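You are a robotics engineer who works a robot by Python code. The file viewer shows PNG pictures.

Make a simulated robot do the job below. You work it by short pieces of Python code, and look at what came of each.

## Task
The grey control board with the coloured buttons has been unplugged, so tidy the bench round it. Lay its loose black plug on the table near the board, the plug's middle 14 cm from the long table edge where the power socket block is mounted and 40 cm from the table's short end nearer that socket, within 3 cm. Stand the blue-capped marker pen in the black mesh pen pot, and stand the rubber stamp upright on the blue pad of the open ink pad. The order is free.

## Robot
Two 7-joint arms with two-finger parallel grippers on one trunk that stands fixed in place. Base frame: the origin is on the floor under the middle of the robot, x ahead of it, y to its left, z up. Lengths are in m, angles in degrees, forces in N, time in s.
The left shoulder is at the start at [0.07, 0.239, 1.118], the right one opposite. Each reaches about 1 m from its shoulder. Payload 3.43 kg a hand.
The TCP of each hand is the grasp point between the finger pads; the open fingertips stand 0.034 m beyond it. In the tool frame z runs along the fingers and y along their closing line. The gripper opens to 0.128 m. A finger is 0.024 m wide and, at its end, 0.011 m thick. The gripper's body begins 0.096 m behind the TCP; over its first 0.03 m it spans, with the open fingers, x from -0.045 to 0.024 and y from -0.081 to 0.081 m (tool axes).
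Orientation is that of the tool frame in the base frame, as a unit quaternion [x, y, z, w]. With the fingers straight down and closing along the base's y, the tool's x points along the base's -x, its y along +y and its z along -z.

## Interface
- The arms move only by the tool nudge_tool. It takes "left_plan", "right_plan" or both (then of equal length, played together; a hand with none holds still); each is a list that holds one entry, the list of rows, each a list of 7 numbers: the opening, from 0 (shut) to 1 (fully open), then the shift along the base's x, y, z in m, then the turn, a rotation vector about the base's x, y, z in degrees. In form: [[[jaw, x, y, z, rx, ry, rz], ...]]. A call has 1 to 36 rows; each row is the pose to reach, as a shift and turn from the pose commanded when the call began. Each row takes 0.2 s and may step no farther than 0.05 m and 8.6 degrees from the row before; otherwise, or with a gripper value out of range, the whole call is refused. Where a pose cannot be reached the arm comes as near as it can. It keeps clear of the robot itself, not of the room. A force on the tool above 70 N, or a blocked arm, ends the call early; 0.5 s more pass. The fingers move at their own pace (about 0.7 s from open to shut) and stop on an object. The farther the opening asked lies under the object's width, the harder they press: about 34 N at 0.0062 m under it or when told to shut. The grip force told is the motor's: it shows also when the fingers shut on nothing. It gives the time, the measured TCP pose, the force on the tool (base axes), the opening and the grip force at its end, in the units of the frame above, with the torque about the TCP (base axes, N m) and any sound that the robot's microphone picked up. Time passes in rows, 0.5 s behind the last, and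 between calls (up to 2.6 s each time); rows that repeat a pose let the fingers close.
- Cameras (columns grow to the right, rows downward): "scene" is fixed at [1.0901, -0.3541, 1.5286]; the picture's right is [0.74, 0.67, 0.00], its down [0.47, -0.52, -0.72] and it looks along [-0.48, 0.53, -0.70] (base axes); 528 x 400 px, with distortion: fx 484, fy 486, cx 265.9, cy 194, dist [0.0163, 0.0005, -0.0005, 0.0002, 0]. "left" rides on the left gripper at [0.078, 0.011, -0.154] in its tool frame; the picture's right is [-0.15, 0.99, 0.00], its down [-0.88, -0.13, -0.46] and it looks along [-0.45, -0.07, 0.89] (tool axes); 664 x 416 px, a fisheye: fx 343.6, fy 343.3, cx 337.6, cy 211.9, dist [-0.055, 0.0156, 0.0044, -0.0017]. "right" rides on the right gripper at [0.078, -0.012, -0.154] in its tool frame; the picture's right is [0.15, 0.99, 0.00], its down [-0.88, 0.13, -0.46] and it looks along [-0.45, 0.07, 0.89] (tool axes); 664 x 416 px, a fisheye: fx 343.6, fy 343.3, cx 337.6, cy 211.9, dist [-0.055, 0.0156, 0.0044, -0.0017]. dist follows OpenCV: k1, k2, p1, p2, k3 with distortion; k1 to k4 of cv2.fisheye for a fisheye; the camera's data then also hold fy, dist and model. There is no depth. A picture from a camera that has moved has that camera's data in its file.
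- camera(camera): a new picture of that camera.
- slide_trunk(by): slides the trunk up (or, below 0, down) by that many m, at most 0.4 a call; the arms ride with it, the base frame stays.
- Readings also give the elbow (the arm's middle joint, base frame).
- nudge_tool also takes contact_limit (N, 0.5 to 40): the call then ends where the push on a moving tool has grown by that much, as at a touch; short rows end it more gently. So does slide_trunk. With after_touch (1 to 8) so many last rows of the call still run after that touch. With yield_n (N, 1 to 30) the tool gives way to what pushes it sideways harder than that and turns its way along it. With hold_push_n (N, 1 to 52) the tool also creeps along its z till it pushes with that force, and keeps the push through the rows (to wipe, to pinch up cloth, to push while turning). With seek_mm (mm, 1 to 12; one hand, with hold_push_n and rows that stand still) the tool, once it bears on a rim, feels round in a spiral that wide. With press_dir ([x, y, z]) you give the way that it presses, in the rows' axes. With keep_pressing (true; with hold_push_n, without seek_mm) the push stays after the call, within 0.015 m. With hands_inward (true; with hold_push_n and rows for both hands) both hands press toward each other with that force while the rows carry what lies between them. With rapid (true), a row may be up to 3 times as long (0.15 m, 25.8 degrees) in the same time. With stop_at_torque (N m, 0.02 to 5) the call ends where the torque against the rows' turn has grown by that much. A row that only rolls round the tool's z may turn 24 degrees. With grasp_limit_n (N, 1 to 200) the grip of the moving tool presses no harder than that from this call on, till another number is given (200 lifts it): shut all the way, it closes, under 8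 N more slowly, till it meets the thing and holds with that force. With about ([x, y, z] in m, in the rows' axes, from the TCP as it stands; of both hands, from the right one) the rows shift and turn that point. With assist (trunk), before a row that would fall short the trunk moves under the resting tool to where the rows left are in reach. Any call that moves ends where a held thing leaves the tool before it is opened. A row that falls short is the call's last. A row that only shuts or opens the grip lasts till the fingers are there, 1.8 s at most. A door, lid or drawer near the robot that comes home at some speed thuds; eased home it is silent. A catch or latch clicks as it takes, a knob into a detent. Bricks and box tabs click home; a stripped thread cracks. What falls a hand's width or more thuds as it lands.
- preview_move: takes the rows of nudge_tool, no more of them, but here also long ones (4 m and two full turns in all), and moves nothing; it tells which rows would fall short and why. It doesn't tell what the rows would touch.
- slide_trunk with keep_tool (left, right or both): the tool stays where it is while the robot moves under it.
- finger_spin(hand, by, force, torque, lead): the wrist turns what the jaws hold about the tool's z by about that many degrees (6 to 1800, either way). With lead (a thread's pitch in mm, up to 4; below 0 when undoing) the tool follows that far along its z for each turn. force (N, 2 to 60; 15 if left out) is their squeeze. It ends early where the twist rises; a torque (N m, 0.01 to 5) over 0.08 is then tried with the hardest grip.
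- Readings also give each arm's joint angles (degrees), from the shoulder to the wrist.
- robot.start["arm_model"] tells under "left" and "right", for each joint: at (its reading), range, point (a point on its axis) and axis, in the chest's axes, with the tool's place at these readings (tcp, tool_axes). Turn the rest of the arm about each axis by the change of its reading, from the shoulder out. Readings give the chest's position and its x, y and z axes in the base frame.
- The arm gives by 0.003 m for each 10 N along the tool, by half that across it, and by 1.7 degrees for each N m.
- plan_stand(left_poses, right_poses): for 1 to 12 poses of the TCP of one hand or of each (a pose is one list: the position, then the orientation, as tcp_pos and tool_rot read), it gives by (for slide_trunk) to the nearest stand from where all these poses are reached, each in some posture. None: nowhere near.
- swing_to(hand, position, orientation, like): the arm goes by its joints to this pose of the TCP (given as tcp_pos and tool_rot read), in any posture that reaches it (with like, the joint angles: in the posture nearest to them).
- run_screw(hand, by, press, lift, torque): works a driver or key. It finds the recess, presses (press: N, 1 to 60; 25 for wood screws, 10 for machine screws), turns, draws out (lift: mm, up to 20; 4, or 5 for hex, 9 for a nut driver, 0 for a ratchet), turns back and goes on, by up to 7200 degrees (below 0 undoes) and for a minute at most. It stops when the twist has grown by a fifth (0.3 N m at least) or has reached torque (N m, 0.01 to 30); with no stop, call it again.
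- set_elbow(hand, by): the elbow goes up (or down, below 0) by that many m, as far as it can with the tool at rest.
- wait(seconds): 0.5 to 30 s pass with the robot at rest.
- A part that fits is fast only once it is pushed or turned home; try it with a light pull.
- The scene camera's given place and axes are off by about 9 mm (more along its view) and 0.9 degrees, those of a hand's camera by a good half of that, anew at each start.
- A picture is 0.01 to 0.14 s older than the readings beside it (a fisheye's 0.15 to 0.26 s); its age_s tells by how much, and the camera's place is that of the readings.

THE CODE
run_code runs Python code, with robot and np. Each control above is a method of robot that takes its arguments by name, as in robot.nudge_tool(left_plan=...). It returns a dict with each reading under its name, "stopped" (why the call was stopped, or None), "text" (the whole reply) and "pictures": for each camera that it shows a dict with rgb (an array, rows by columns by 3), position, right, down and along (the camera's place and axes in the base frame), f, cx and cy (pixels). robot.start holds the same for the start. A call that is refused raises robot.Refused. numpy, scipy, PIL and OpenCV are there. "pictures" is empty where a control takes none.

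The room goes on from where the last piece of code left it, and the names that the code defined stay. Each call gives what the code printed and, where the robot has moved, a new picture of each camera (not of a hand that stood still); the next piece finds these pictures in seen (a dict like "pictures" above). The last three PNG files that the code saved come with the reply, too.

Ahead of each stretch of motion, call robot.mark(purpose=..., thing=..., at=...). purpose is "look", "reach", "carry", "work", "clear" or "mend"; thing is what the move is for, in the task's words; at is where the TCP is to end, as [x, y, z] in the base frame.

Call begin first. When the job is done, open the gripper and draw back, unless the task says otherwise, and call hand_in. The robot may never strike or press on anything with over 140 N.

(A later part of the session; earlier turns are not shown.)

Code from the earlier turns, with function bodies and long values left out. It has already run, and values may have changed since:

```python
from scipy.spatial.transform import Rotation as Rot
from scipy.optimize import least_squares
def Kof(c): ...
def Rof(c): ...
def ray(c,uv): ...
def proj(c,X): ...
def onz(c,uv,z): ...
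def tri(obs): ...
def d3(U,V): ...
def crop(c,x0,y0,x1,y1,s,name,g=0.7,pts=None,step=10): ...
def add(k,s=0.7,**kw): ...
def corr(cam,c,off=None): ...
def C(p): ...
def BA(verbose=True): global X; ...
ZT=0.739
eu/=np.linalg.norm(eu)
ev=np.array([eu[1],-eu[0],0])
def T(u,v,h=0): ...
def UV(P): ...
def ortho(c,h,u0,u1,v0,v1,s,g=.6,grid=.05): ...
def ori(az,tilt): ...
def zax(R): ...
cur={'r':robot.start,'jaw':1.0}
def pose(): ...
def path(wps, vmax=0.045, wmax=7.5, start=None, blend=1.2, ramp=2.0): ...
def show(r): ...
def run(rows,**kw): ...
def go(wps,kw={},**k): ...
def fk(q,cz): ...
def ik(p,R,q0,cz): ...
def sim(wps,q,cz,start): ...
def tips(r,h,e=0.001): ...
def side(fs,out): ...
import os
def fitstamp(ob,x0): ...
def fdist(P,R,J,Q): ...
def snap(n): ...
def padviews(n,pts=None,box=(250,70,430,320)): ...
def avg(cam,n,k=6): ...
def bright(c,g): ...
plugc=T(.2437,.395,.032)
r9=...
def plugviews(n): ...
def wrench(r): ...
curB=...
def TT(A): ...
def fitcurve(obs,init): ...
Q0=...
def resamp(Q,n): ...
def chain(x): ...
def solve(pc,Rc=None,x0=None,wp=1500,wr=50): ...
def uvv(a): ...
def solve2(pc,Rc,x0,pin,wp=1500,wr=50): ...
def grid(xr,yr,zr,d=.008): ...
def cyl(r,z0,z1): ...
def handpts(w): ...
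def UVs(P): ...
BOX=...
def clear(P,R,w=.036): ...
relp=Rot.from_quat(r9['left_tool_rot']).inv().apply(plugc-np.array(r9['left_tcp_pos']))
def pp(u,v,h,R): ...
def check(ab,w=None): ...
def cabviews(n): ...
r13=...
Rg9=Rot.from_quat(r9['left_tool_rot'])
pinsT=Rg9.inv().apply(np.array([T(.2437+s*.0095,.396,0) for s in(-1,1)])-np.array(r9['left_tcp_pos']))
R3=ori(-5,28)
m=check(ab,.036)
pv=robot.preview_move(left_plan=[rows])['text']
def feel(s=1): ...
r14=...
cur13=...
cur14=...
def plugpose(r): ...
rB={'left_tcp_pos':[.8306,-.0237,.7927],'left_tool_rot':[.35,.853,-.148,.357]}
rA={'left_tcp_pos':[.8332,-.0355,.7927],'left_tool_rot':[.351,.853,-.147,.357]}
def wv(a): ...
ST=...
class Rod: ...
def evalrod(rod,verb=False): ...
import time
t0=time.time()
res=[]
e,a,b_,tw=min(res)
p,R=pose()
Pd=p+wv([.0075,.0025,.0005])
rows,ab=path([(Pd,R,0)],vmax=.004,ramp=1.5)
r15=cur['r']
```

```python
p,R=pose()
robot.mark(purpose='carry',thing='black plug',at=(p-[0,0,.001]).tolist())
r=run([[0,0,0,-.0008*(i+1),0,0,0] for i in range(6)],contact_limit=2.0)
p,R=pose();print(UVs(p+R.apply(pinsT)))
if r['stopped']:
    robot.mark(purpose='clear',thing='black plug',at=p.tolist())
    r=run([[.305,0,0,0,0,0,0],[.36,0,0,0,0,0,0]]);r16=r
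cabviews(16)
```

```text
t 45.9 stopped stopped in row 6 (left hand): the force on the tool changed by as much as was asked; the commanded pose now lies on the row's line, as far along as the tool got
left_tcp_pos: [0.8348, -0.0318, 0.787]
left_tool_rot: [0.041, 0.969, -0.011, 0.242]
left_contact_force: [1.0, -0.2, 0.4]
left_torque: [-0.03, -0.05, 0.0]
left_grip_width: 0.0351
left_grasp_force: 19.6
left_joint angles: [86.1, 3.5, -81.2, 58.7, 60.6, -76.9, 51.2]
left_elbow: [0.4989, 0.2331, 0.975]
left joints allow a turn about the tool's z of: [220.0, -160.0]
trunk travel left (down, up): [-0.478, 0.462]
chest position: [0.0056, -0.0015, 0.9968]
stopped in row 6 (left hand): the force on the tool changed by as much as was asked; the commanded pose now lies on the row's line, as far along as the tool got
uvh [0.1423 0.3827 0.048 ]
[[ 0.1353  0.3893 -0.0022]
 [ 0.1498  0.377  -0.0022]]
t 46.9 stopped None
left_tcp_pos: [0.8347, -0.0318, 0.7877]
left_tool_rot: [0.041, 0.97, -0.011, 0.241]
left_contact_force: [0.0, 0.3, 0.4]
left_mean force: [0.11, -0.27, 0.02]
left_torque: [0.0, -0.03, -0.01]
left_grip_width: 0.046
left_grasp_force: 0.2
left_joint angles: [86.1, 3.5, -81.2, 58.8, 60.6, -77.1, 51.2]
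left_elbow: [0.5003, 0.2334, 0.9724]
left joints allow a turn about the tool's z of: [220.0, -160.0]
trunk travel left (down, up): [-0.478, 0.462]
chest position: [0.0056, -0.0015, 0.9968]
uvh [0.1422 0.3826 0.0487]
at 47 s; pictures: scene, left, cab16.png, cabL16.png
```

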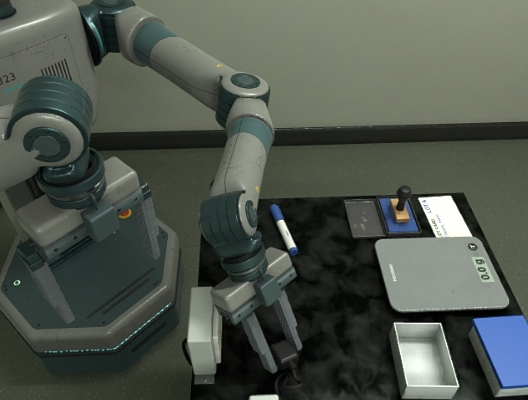

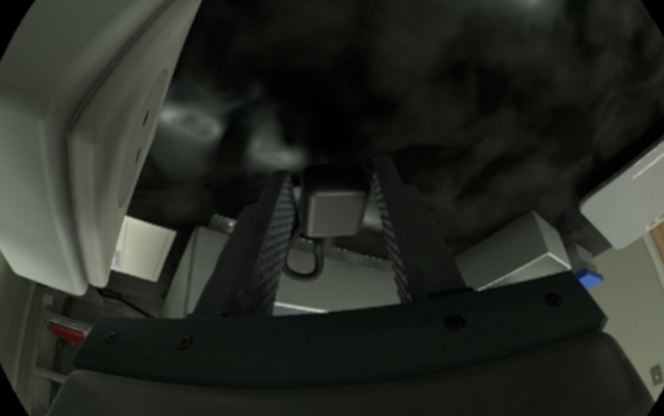

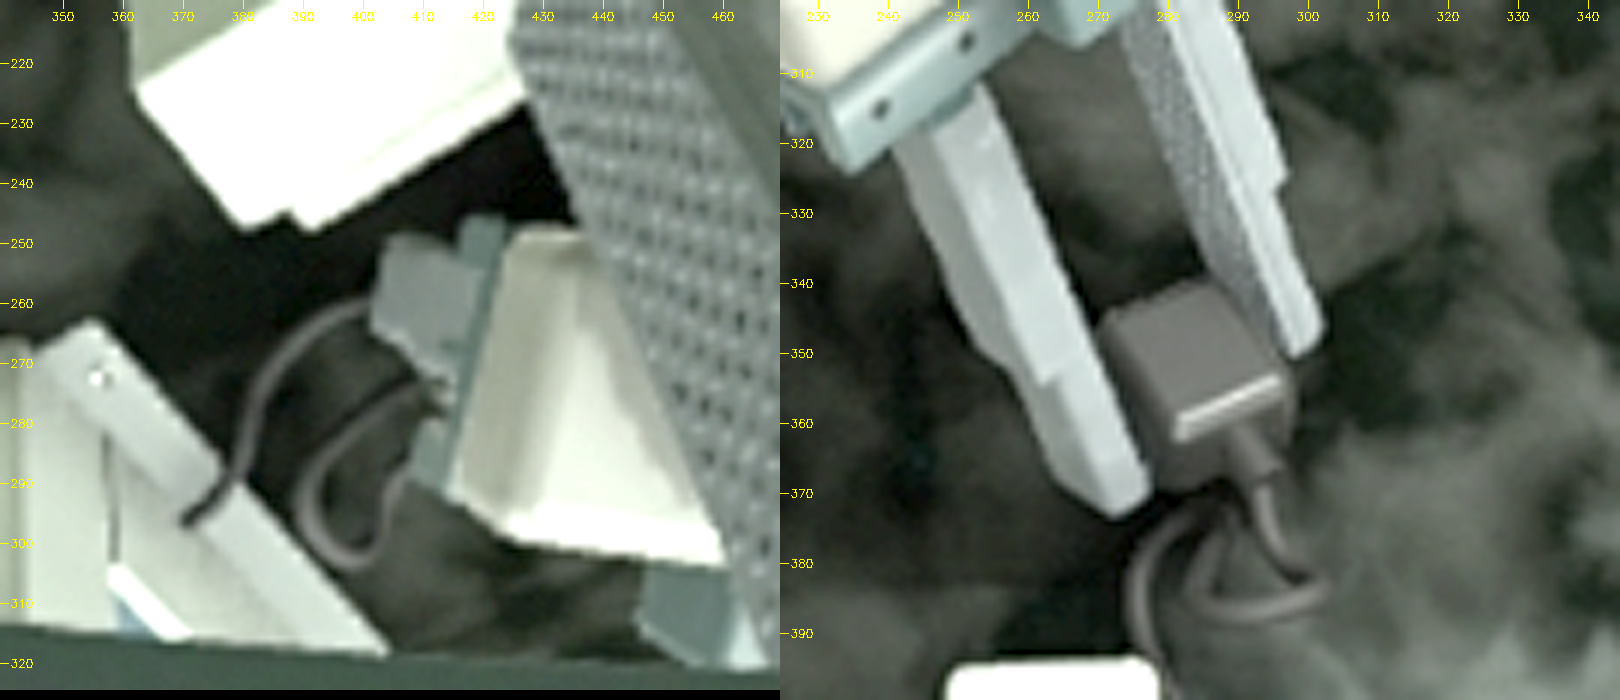

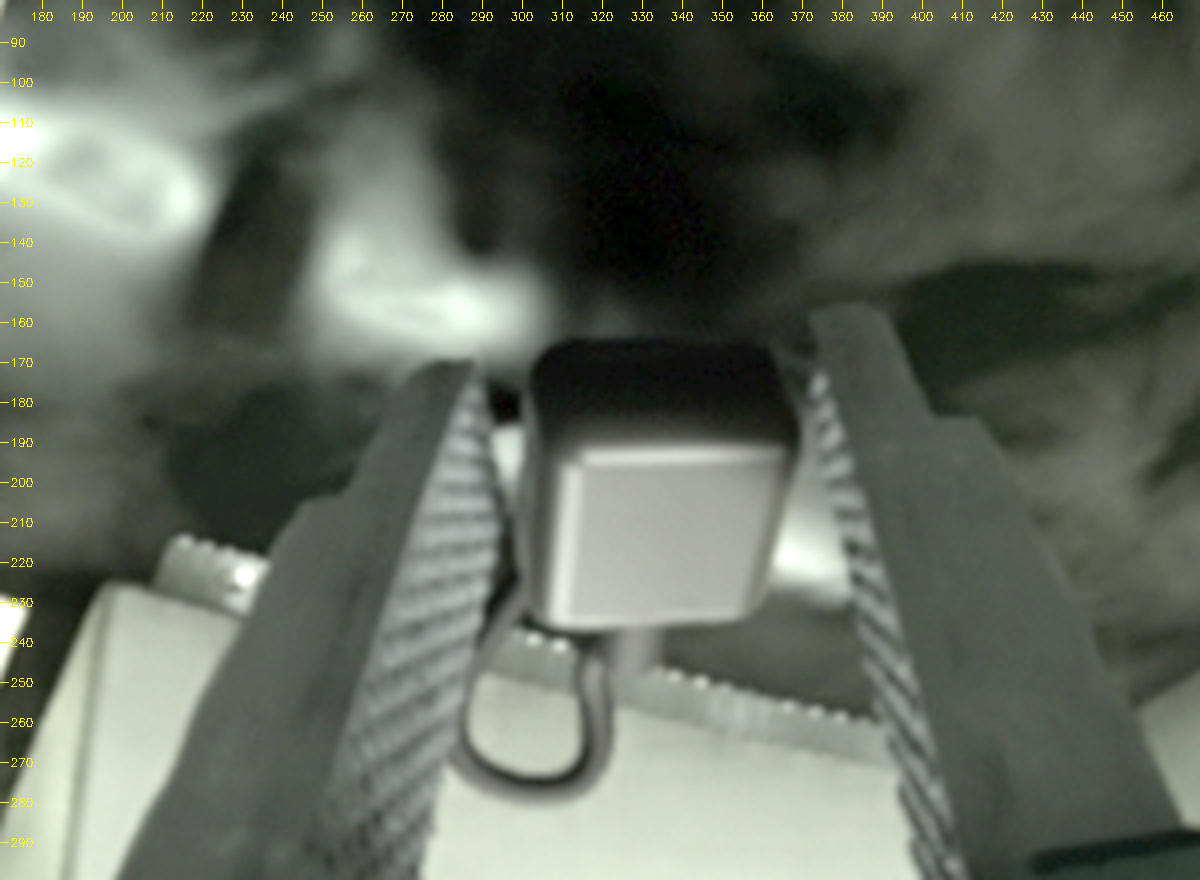

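```python
PM={'FL':(-.0137,-.017,.013),'FR':(.0137,-.017,.013),'BR':(.0137,.016,.013),'BL':(-.0137,.016,.013),'fl':(-.0155,-.02,-.012),'fr':(.0155,-.02,-.012),'bl':(-.0155,.02,-.012),'br':(.0155,.02,-.012),'pl':(-.0095,.001,-.032),'pr':(.0095,.001,-.032)}
def fitplug(ob,x0):
    def f(x):
        Rr=Rot.from_rotvec(x[3:]);return np.concatenate([proj(C(p),x[:3]+Rr.apply(wv(PM[k])))[0]-uv for p,k,uv in ob])
    s=least_squares(f,x0,loss='soft_l1');Rr=Rot.from_rotvec(s.x[3:])
    print('res',np.round(s.fun,1));print('centre',UV(s.x[:3]),'up',uvv(Rr.apply([0,0,1])),'exit',uvv(Rr.apply(ev)),'side',uvv(Rr.apply(eu)))
    for k in('fl','fr','bl','br','pl','pr'): print(k,UV(s.x[:3]+Rr.apply(wv(PM[k]))))
    return s.x[:3],Rr
ob=[('L16','FL',(313,195)),('L16','FR',(365,194)),('L16','BR',(357,233.5)),('L16','BL',(308,236)),('L16','fl',(305.5,166)),('L16','fr',(361,166)),
('S16','FL',(271.3,346)),('S16','FR',(285.3,340.5)),('S16','BR',(296,353.5)),('S16','BL',(281,361))]
pc16,pR16=fitplug(ob,np.r_[T(.15,.39,.03),0,0,.5])
mp=[pc16+pR16.apply(wv(v)) for v in PM.values()]
avg('left','L16',12);avg('scene','S16',12)
crop(bright(C('L16'),4),270,130,400,290,7,'t0.png',pts=mp);crop(bright(C('S16'),3),255,325,315,395,15,'t1.png',pts=mp);side(['t0.png','t1.png'],'fit16.png');os.remove('t0.png');os.remove('t1.png')
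p,R=pose();print(R.inv().apply(np.array(mp)-p))
```

```text
res [-1.2 -0.2  0.4  0.2 -1.2  2.1  0.5  1.1 -0.2 -6.7 -0.1 -6.4  1.2 -0.1  1.6 -1.4  1.4  0.4  1.6  0.1]
centre [0.1529 0.3966 0.0309] up [-0.0181 -0.1548  0.9878] exit [0.4333 0.8891 0.1473] side [ 0.9011 -0.4307 -0.0509]
fl [0.1305 0.3874 0.0169]
fr [0.1584 0.374  0.0154]
bl [0.1478 0.423  0.0228]
br [0.1757 0.4096 0.0212]
pl [ 0.1453  0.4066 -0.    ]
pr [ 0.1625  0.3984 -0.001 ]
[[ 0.0065 -0.0089  0.0042]
 [ 0.0011  0.0176  0.0086]
 [-0.0292  0.0096  0.0191]
 [-0.0237 -0.0169  0.0147]
 [ 0.0183 -0.012   0.0263]
 [ 0.0121  0.018   0.0313]
 [-0.0183 -0.0217  0.039 ]
 [-0.0245  0.0083  0.044 ]
 [ 0.0048 -0.013   0.0526]
 [ 0.001   0.0054  0.0557]]
at 47 s; pictures: fit16.png
```

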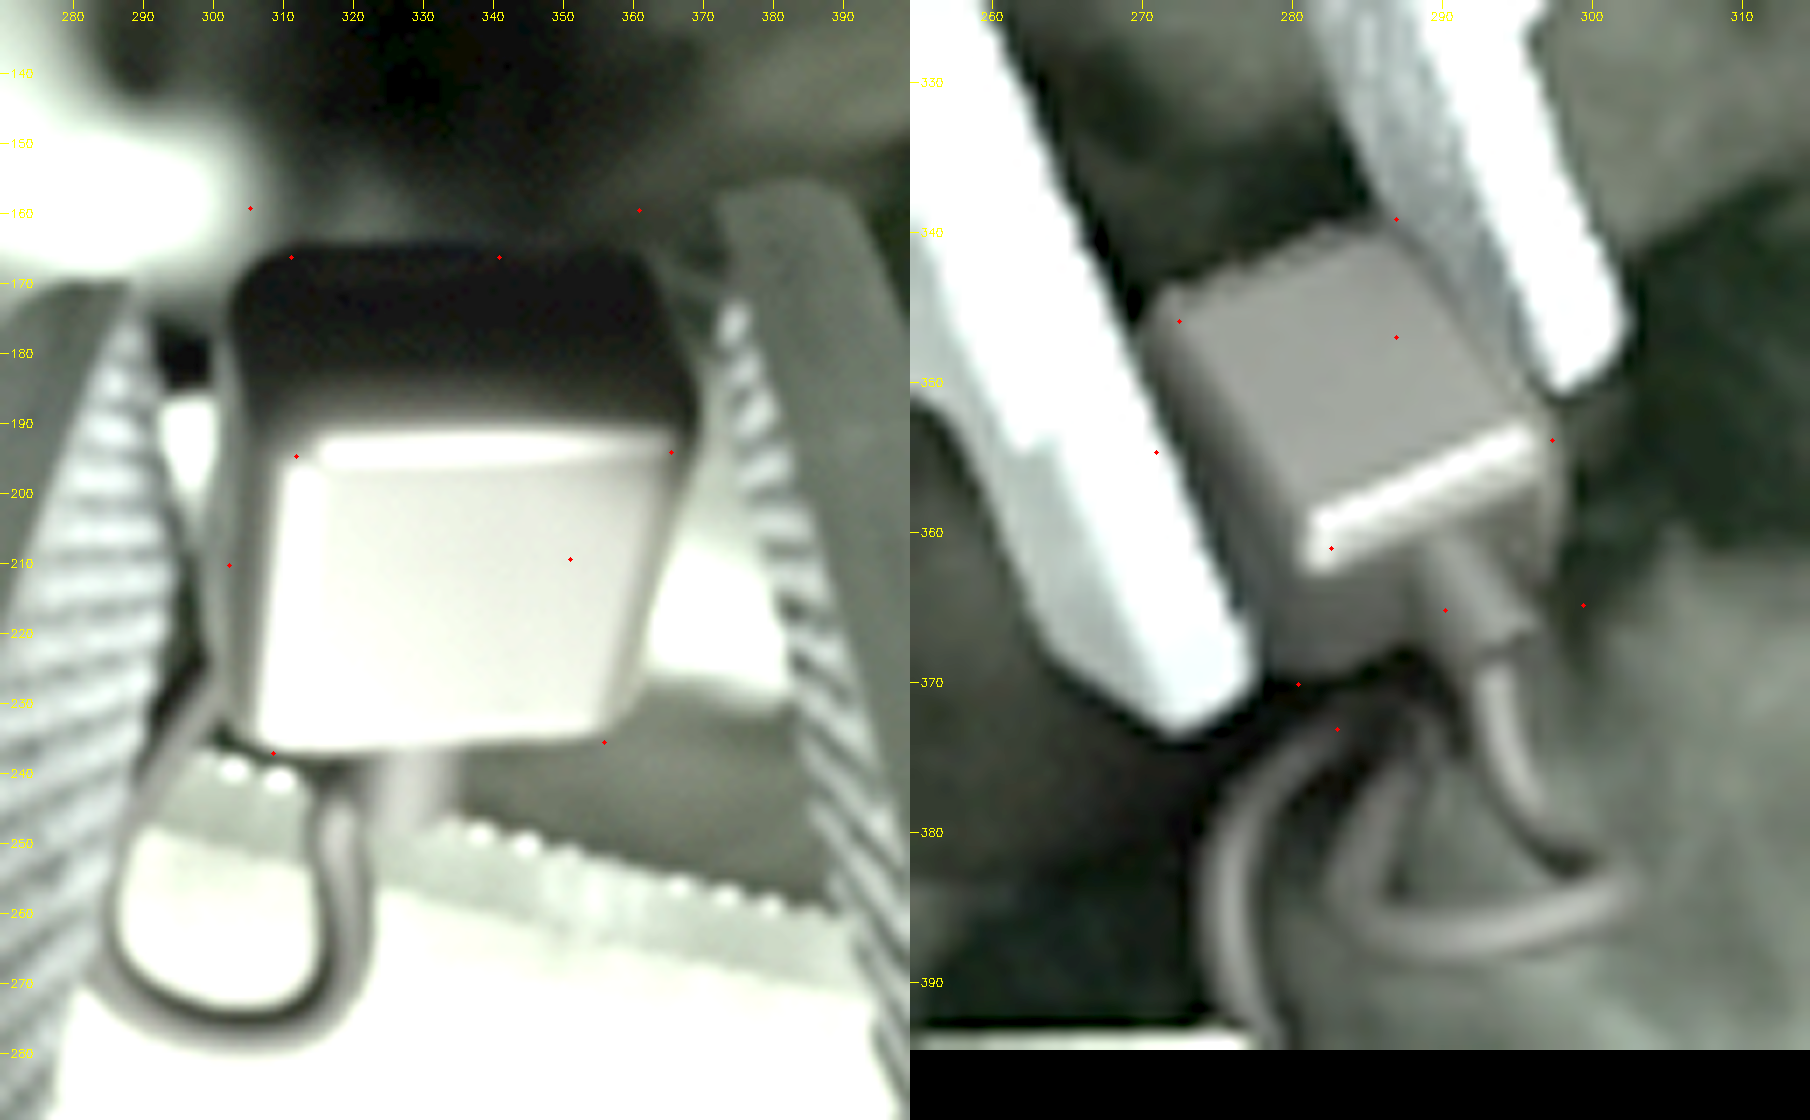

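```python
p,R=pose();P1=p+[0,0,.045]-.012*zax(R);R4=ori(-15,28);P2=T(.14,.325,.125)
rows,ab=path([(P1,R,.46),(P2,R4,.42)],start=(p,R,.44),vmax=.025);rows=[[.44,0,0,0,0,0,0]]+rows
m=check(ab);pv=robot.preview_move(left_plan=[rows])['text'];print(pv)
if 'every row' in pv and min(m.values())>.008:
    robot.mark(purpose='clear',thing='black plug',at=P2.tolist())
    r=run(rows);r17=r;cabviews(17)
```

```text
{'socket': 0.02, 'plate': 0.025, 'boardback': 0.069, 'board': 0.069, 'pot': 0.14, 'table': 0.019, 'stamp': 0.292, 'bin': 0.141, 'right': 0.046}
every row is in reach
t 49.2 stopped None
left_tcp_pos: [0.7927, 0.0073, 0.866]
left_tool_rot: [0.124, 0.962, -0.032, 0.241]
left_contact_force: [0.0, 0.2, -0.7]
left_torque: [0.03, 0.02, -0.02]
left_grip_width: 0.0531
left_grasp_force: 0.0
left_joint angles: [90.4, 13.8, -77.4, 75.4, 66.8, -82.4, 45.7]
left_elbow: [0.4946, 0.3112, 1.0069]
left joints allow a turn about the tool's z of: [220.0, -170.0]
trunk travel left (down, up): [-0.478, 0.462]
chest position: [0.0046, -0.0014, 0.9951]
uvh [0.1401 0.3252 0.127 ]
at 49 s; pictures: scene, left, cab17.png, cabL17.png
```

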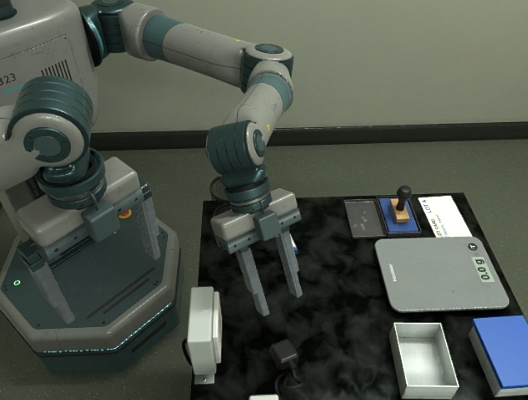

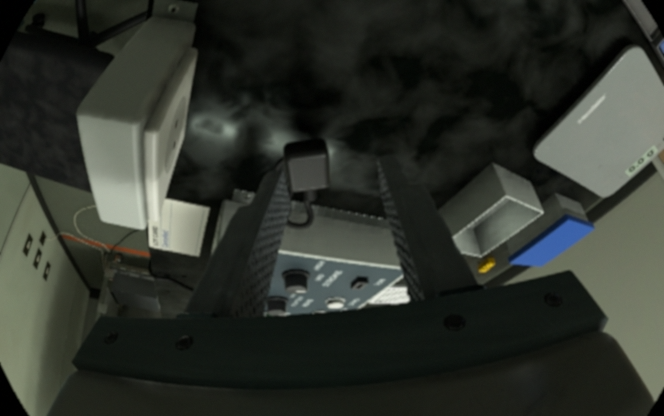

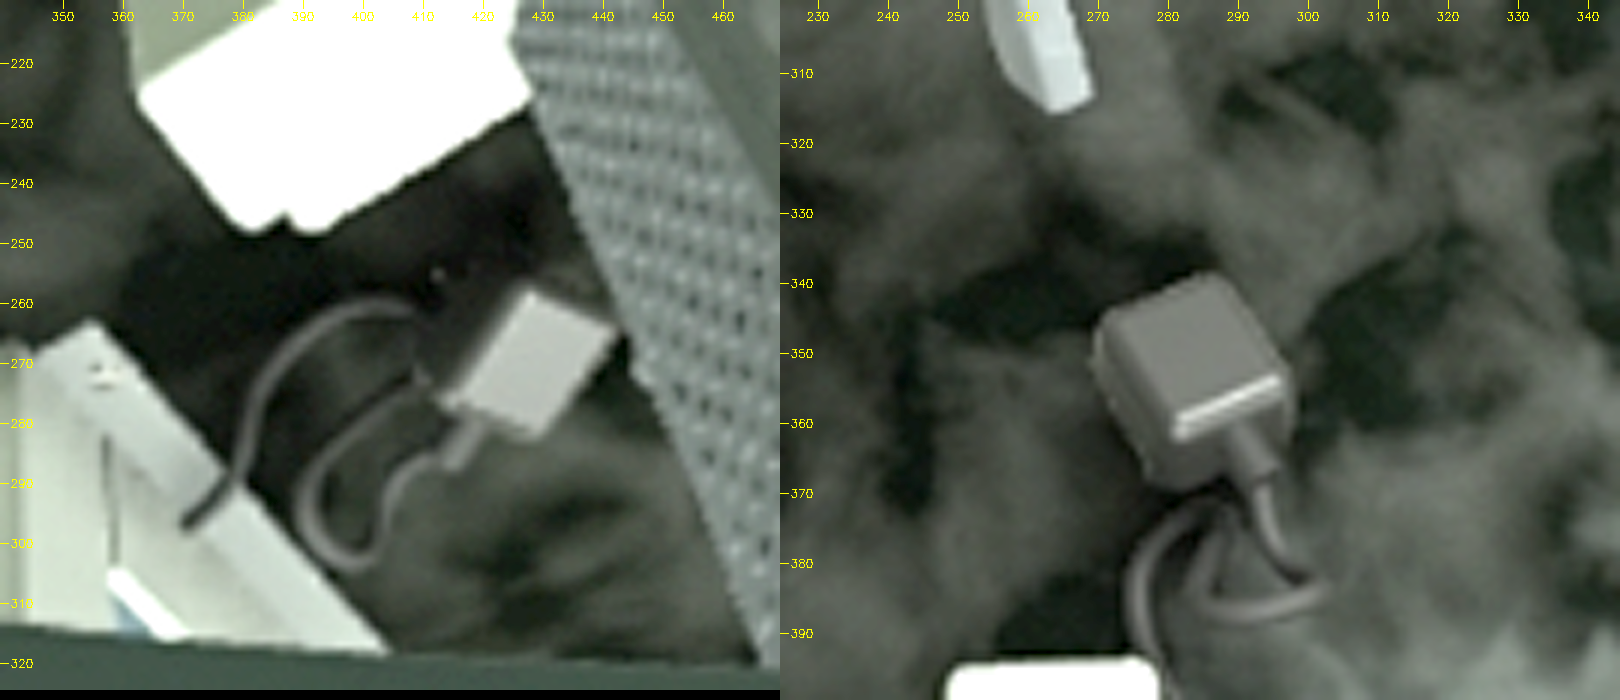

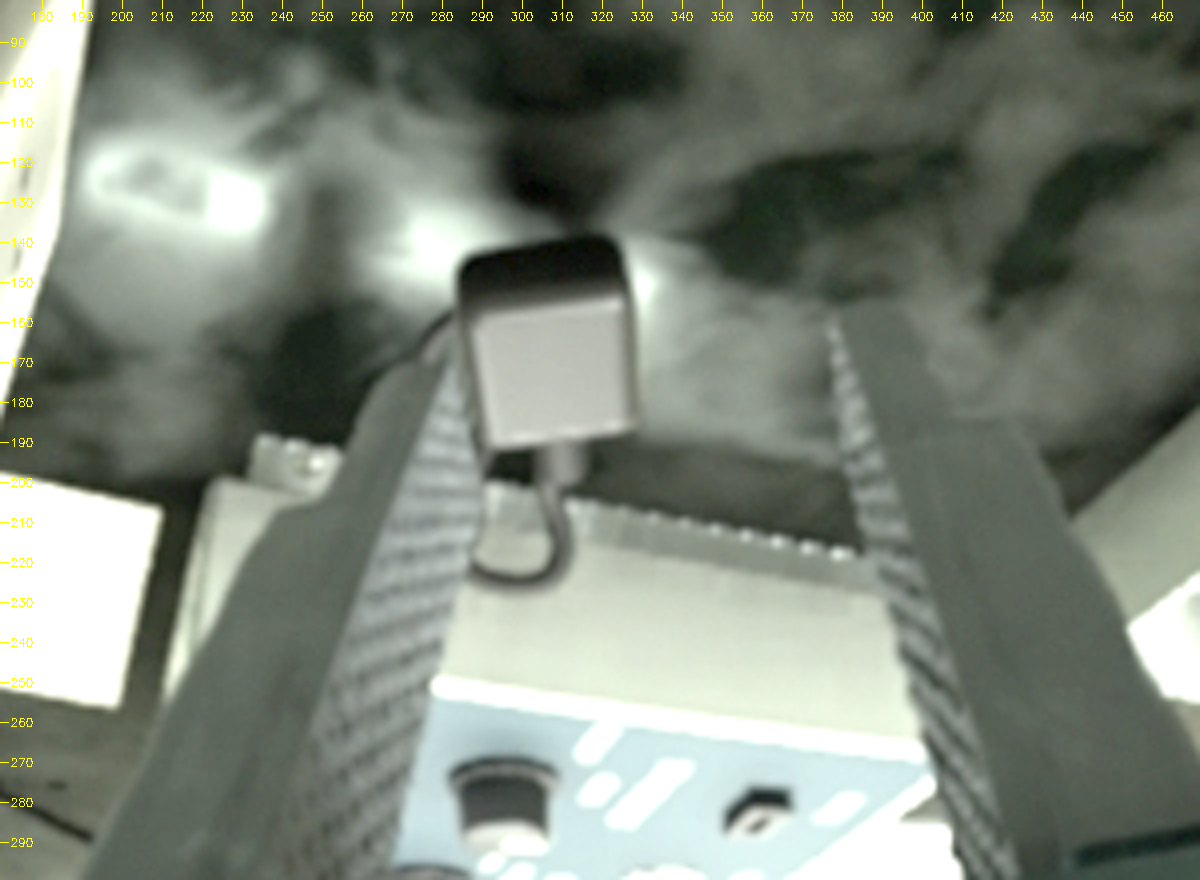

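```python
PM={'FL':(-.0135,-.0165,.0125),'FR':(.0135,-.0165,.0125),'BR':(.0135,.0155,.0125),'BL':(-.0135,.0155,.0125),'fl':(-.0155,-.017,-.011),'fr':(.0155,-.017,-.011),'bl':(-.0155,.017,-.011),'br':(.0155,.017,-.011),'pl':(-.0095,.0,-.032),'pr':(.0095,.0,-.032)}
print('initial');fitplug([('L8','FL',(314.5,177)),('L8','FR',(354,172)),('L8','BL',(320,191)),('L8','fl',(309,149)),('L8','fr',(352,143)),('L8','pl',(317.5,133.5)),('L8','pr',(341,130.5)),('S8','FL',(330.3,338)),('S8','FR',(346.7,337.5)),('S8','BL',(333,358)),('S8','BR',(349.5,357)),('R8','BL',(440.5,305)),('R8','BR',(449,315.5))],np.r_[plugc,0,0,0])
print('held, seated');fitplug([('L15','FL',(304,201.5)),('L15','FR',(359,194.5)),('L15','fl',(299,161)),('L15','fr',(356,154)),('L15','pl',(309.5,137)),('L15','pr',(343,133.5)),('S15','FL',(271.3,345)),('S15','FR',(281,336.5)),('S15','BR',(293,351.5)),('S15','BL',(281,362.5))],np.r_[plugpose(r15)[0],plugpose(r15)[1].as_rotvec()])
ob=[('L16','FL',(313,194)),('L16','FR',(365,193)),('L16','BR',(356,233.5)),('L16','BL',(307.5,236)),('L16','fl',(305.5,166)),('L16','fr',(361,166)),
('S17','FL',(271,345)),('S17','FR',(286,339)),('S17','BR',(296.3,353.7)),('S17','BL',(281,361.5)),
('L17','FL',(288.5,159)),('L17','FR',(324.5,154)),('L17','BR',(326,186)),('L17','BL',(292.5,191)),('L17','fl',(286,144.5)),('L17','fr',(322,138.5)),
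('R17','FL',(427.5,258)),('R17','FR',(442,264.5)),('R17','BR',(428.5,283)),('R17','BL',(413.5,276.5))]
print('now');pc17,pR17=fitplug(ob,np.r_[pc16,pR16.as_rotvec()])
mp=[pc17+pR17.apply(wv(v)) for v in PM.values()]
avg('right','R17',14);avg('scene','S17',10)
crop(bright(C('R17'),5),385,240,450,310,14,'t0.png',pts=mp);crop(bright(C('S17'),4),260,330,310,395,15,'t1.png',pts=mp);side(['t0.png','t1.png'],'fit17.png');os.remove('t0.png');os.remove('t1.png')
```

```text
initial
res [-0.3  0.4 -0.7  0.6 -0.8  2.  -0.3 -1.6 -0.1 -0.9 -0.2 -0.6  0.4 -0.6  1.1  0.6  1.   1.   0.4 -0.9  0.7  0.   1.3  4.3 -0.9  3.3]
centre [0.2433 0.3953 0.0321] up [0.005  0.0248 0.9997] exit [-0.0435  0.9988 -0.0245] side [ 0.999   0.0434 -0.0061]
fl [0.2285 0.3774 0.0216]
fr [0.2595 0.3787 0.0214]
bl [0.227  0.4114 0.0208]
br [0.258  0.4127 0.0206]
pl [0.2337 0.3941 0.0001]
pr [0.2526 0.3949 0.    ]
held, seated
res [ 0.1  0.3 -0.2  1.3 -1.8 -2.2  1.1 -1.9  0.4  0.3 -0.7  0.2 -1.2  0.4  1.5 -0.7  1.5  0.6  1.2 -0.4]
centre [0.1463 0.3882 0.0297] up [0.2119 0.2515 0.9444] exit [ 0.5683  0.7545 -0.3284] side [ 0.7951 -0.6062 -0.0169]
fl [0.122  0.382  0.0252]
fr [0.1466 0.3632 0.0246]
bl [0.1413 0.4076 0.014 ]
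br [0.1659 0.3888 0.0135]
pl [ 0.132   0.3859 -0.0004]
pr [ 0.1471  0.3744 -0.0007]
now
res [-0.3 -0.8  0.1 -0.  -1.1  1.   0.7 -0.2 -0.5 -1.9 -1.1 -1.3  1.6  0.8  1.   0.6  0.4 -0.   1.  -1.2 -0.4  0.5 -1.3  1.6 -0.3  1.   0.6 -0.3 -0.5
 -1.8  1.1  0.   1.1  1.2  0.9  1.2  2.1  1.   2.7  1.6]
centre [0.1524 0.3964 0.0311] up [-0.014  -0.1864  0.9824] exit [0.4119 0.8941 0.1755] side [ 0.9111 -0.4071 -0.0643]
fl [0.1314 0.3896 0.0183]
fr [0.1597 0.377  0.0163]
bl [0.1455 0.42   0.0242]
br [0.1737 0.4074 0.0222]
pl [0.1442 0.4063 0.0002]
pr [ 0.1615  0.3985 -0.001 ]
at 49 s; pictures: fit17.png
```

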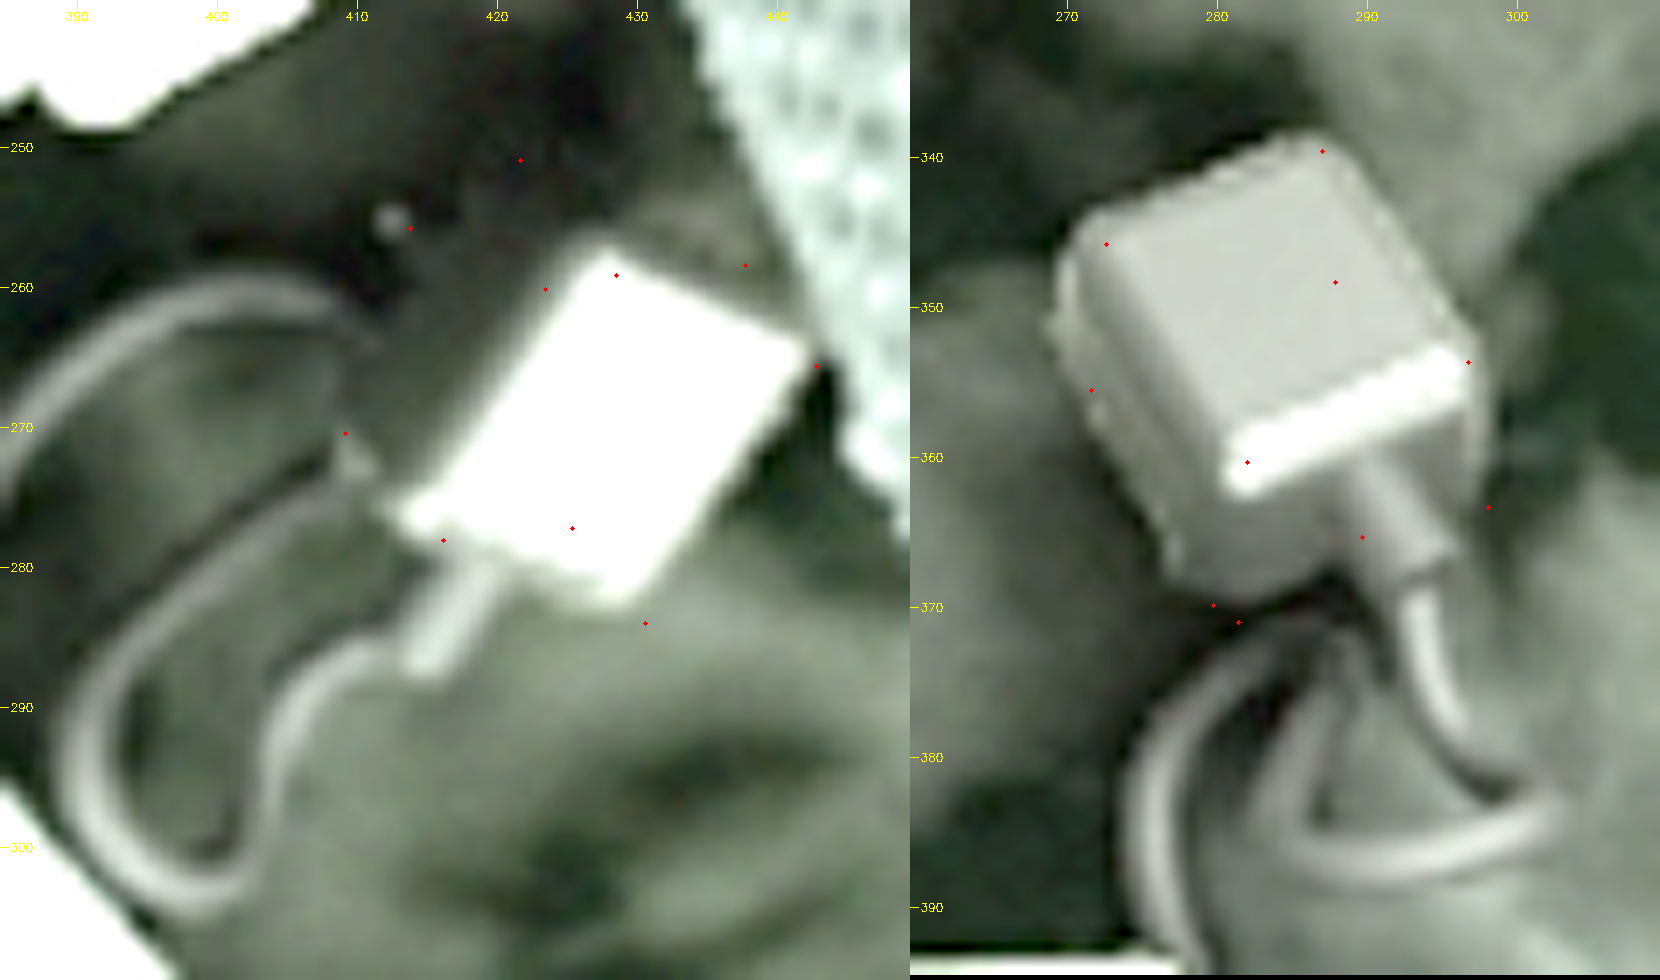

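```python
ce,pe=X['capEnd'],X['penEnd'];ax=np.array([ce+(pe-ce)*t for t in np.linspace(0,1,7)])
crop(bright(C('L2'),1.8),115,40,225,230,5,'t0.png',pts=ax);crop(bright(C('R12'),2),545,120,615,205,9,'t1.png',pts=ax);crop(bright(C('L7'),1.8),5,175,135,285,5,'t2.png',pts=ax);side(['t0.png','t1.png','t2.png'],'pen.png')
for f in('t0.png','t1.png','t2.png'): os.remove(f)
rim={'L1':[(9,115),(15,95),(35,88.5),(60,97),(80,117),(92,146),(86,168),(65,176.5),(40,167),(20,147)],'S0':[(210.5,188),(230,173.5),(248.5,186),(229,200)],'R0':[(544.5,85),(563,60.5),(582.5,86),(565,111)],'L0':[(129,127),(153,100),(179,130),(155,158.5)]}
def f(x):
    a=np.linspace(0,2*np.pi,720);Q=np.stack([x[0]+x[3]*np.cos(a),x[1]+x[3]*np.sin(a),x[2]+0*a],1)
    return np.concatenate([np.linalg.norm(proj(C(k),Q)[None]-np.array(o)[:,None],axis=2).min(1) for k,o in rim.items()])
s=least_squares(f,np.r_[X['potTop'],.04],x_scale=.003);print(s.x,np.round(s.fun,1));pot=s.x
print(np.linalg.norm(pe-ce),np.degrees(np.arctan2(*(pe-ce)[[1,0]])))
```

```text
[0.5502 0.1408 0.837  0.0397] [0.2 1.3 0.1 0.2 0.5 0.8 1.1 0.7 0.3 0.2 1.  0.6 0.  0.4 0.9 1.  0.8 0.7 0.7 0.6 1.7 1. ]
0.13497045360668444 -30.62805732607564
at 49 s; pictures: pen.png
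```

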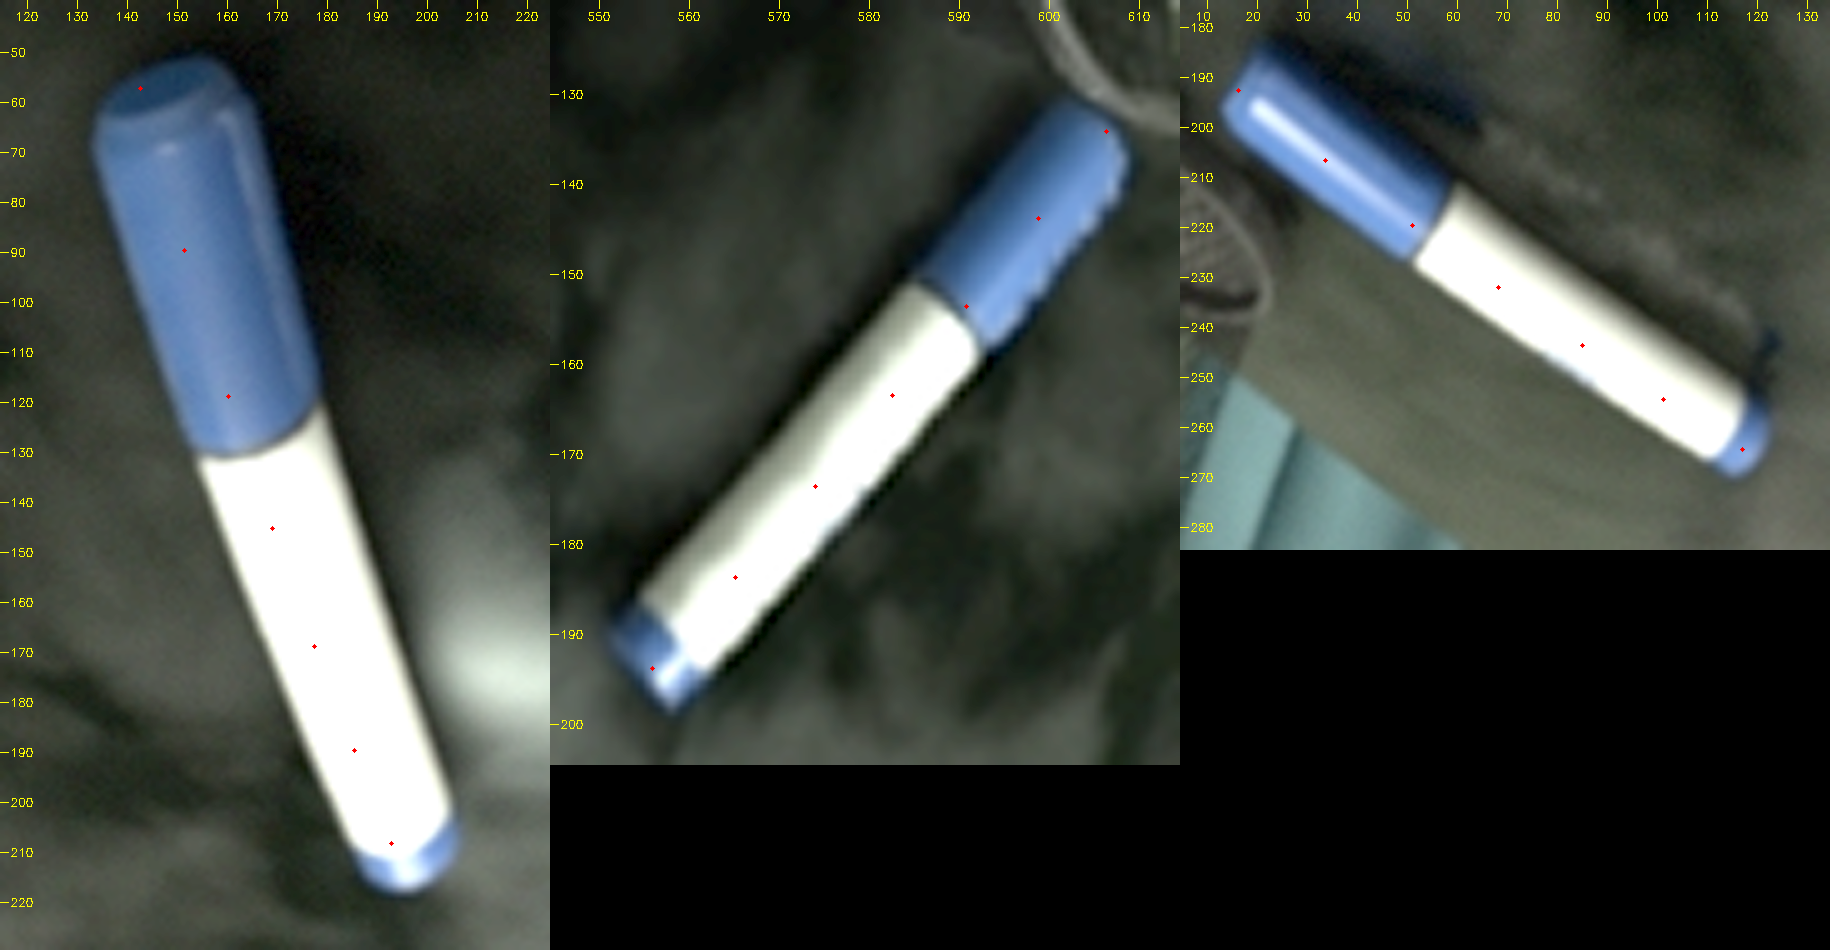

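```python
BOX['pot']=([.023,.019,0],[.105,.101,.1])
pd=(pe-ce)*[1,1,0];pd/=np.linalg.norm(pd);paz=np.degrees(np.arctan2(pd[1],pd[0]))
Rpn=ori(paz,10);gpt=ce+pd*.024;gpt[2]=ZT+.0105;gtcp=gpt-(.034-.0068)*zax(Rpn);pre=gtcp-.055*zax(Rpn)
rows,ab=path([(T(.165,.12,.125),ori(-27,15),.36),(pre,Rpn,.33)])
m=check(ab);print(clear(gtcp,Rpn,.042));pv=robot.preview_move(left_plan=[rows])['text'];print(pv)
if 'every row' in pv and min(m.values())>.01:
    robot.mark(purpose='reach',thing='blue-capped marker pen',at=gtcp.tolist())
    r=run(rows);r18=r;snap(18)
    crop(bright(C('L18'),1.5),260,100,420,320,5,'t0.png',pts=np.vstack([ax,gpt]));crop(bright(C('S18'),1.5),200,140,330,270,8,'t1.png',pts=np.vstack([ax,tips(r,'left')]));side(['t0.png','t1.png'],'pen18.png');os.remove('t0.png');os.remove('t1.png')
```

```text
{'socket': 0.061, 'plate': 0.054, 'boardback': 0.141, 'board': 0.144, 'pot': 0.013, 'table': 0.056, 'stamp': 0.207, 'bin': 0.156, 'right': 0.084}
{'socket': 0.24, 'plate': 0.246, 'boardback': 0.413, 'board': 0.418, 'pot': 0.013, 'table': 0.002, 'stamp': 0.186, 'bin': 0.327}
every row is in reach
t 52.2 stopped None
left_tcp_pos: [0.6052, 0.2182, 0.8284]
left_tool_rot: [0.264, 0.961, -0.024, 0.082]
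left_contact_force: [-0.2, -0.1, 0.0]
left_torque: [0.0, 0.01, 0.02]
left_grip_width: 0.0421
left_grasp_force: 0.1
left_joint angles: [86.0, 44.9, -73.9, 109.4, 86.3, -95.1, 32.7]
left_elbow: [0.3962, 0.518, 0.9848]
left joints allow a turn about the tool's z of: [200.0, -140.0]
trunk travel left (down, up): [-0.478, 0.462]
chest position: [0.0038, 0.0007, 0.9981]
uvh [0.1566 0.0435 0.0894]
at 52 s; pictures: scene, left, pen18.png
```

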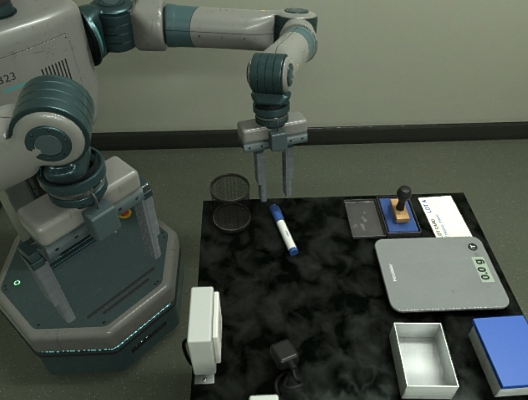

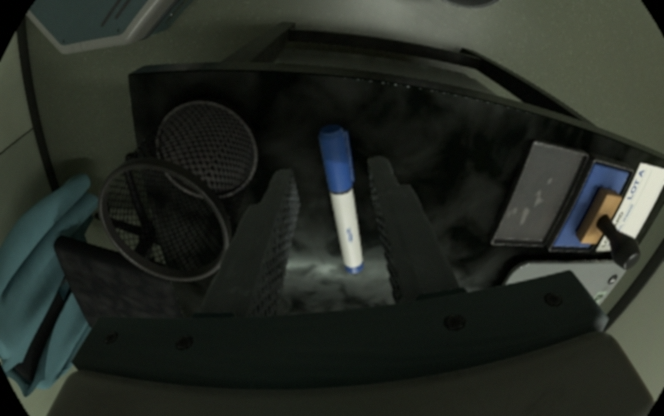

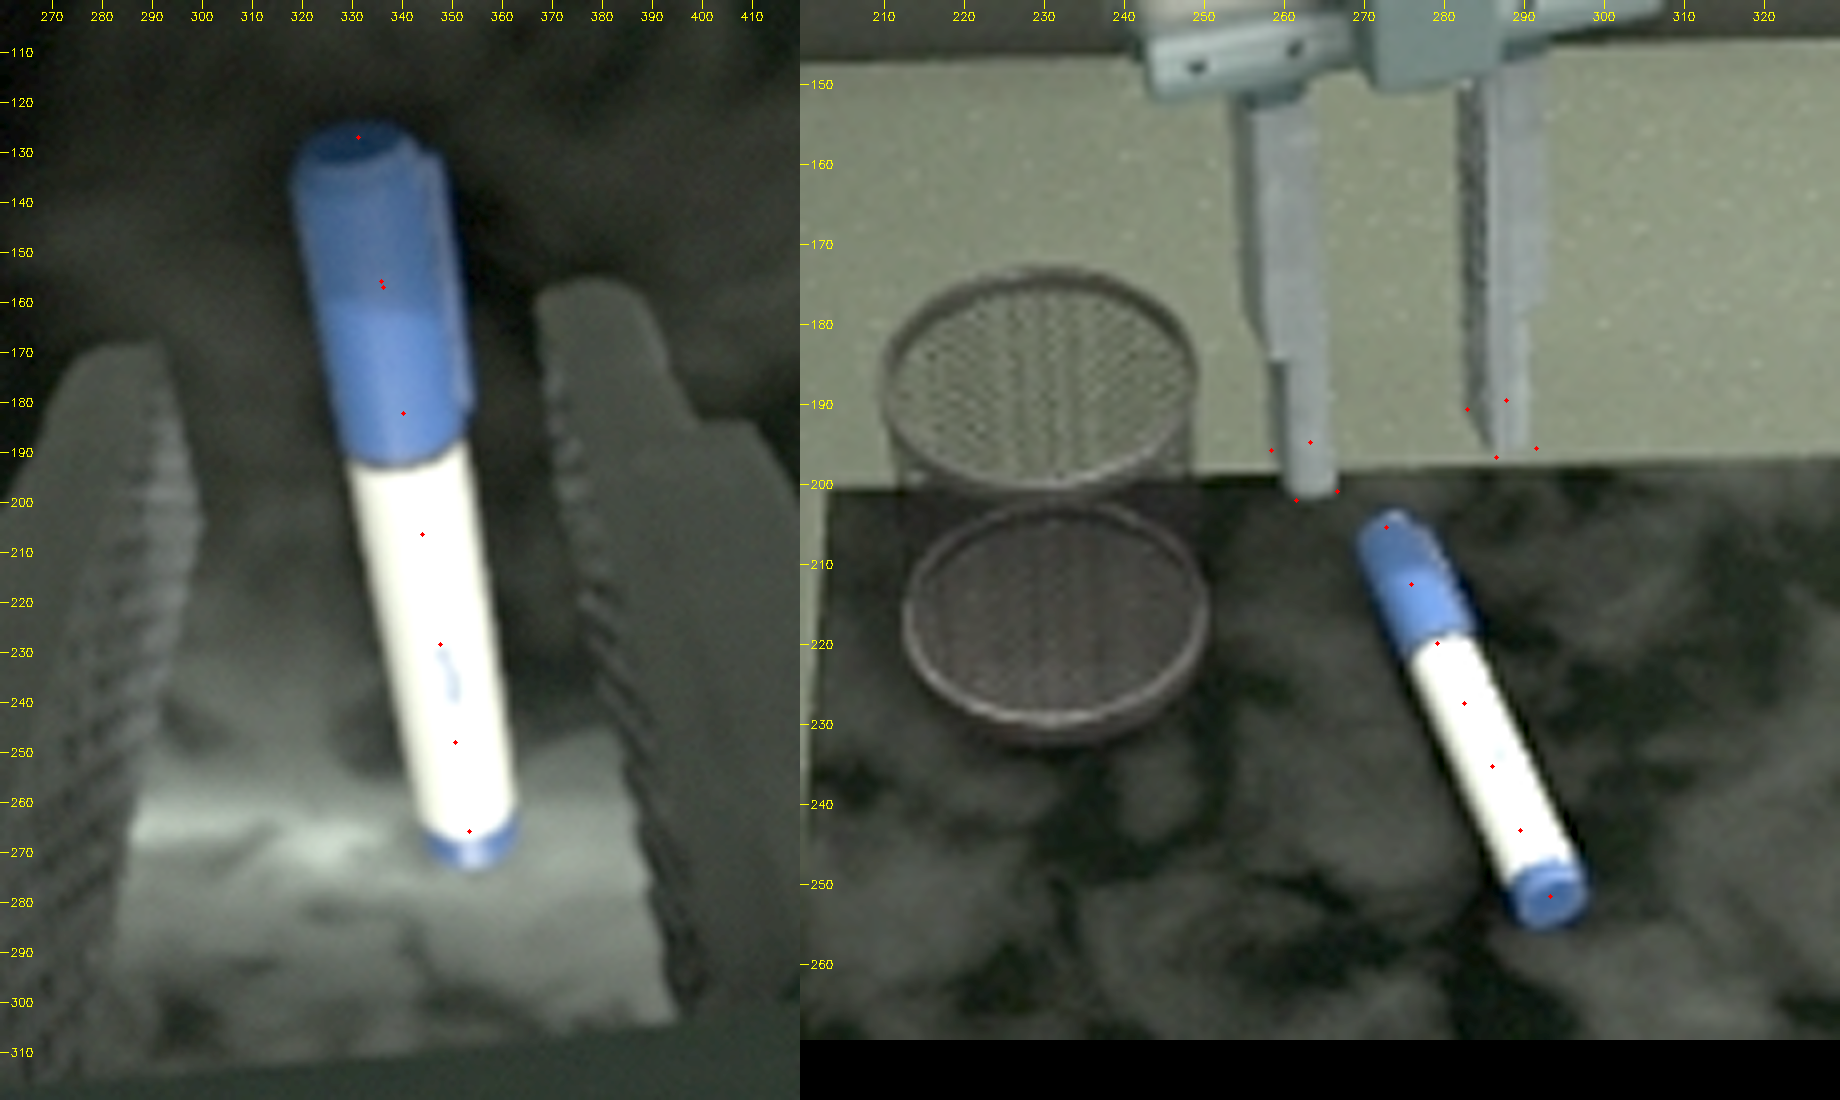

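```python
gtcp=gtcp-[0,0,.0006]+pd*.001
robot.mark(purpose='reach',thing='blue-capped marker pen',at=gtcp.tolist())
rows,ab=path([(gtcp,Rpn,.29)],vmax=.018);rows.append([0.0]+rows[-1][1:])
r=run(rows);r19=r;print(gtcp,UVs(tips(r,'left'))[:,2]);snap(19)
crop(bright(C('L19'),1.5),260,100,420,320,5,'t0.png',pts=np.vstack([ax,gpt]));crop(bright(C('S19'),1.5),200,140,330,270,8,'t1.png',pts=ax);side(['t0.png','t1.png'],'pen19.png');os.remove('t0.png');os.remove('t1.png')
```

```text
t 54.8 stopped None
left_tcp_pos: [0.6148, 0.2126, 0.7759]
left_tool_rot: [0.265, 0.96, -0.024, 0.084]
left_contact_force: [0.2, -0.2, 0.7]
left_torque: [-0.02, -0.05, -0.01]
left_grip_width: 0.0192
left_grasp_force: 19.8
left_joint angles: [82.7, 44.4, -77.3, 108.5, 81.8, -90.3, 32.0]
left_elbow: [0.3975, 0.5173, 0.9633]
left joints allow a turn about the tool's z of: [200.0, -140.0]
trunk travel left (down, up): [-0.478, 0.462]
chest position: [0.005, 0.0006, 0.9964]
uvh [0.1595 0.0543 0.0369]
[0.6148 0.2132 0.7757] [0.0055 0.0013 0.0055 0.0014 0.0055 0.0013 0.0055 0.0013]
at 55 s; pictures: scene, left, pen19.png
```

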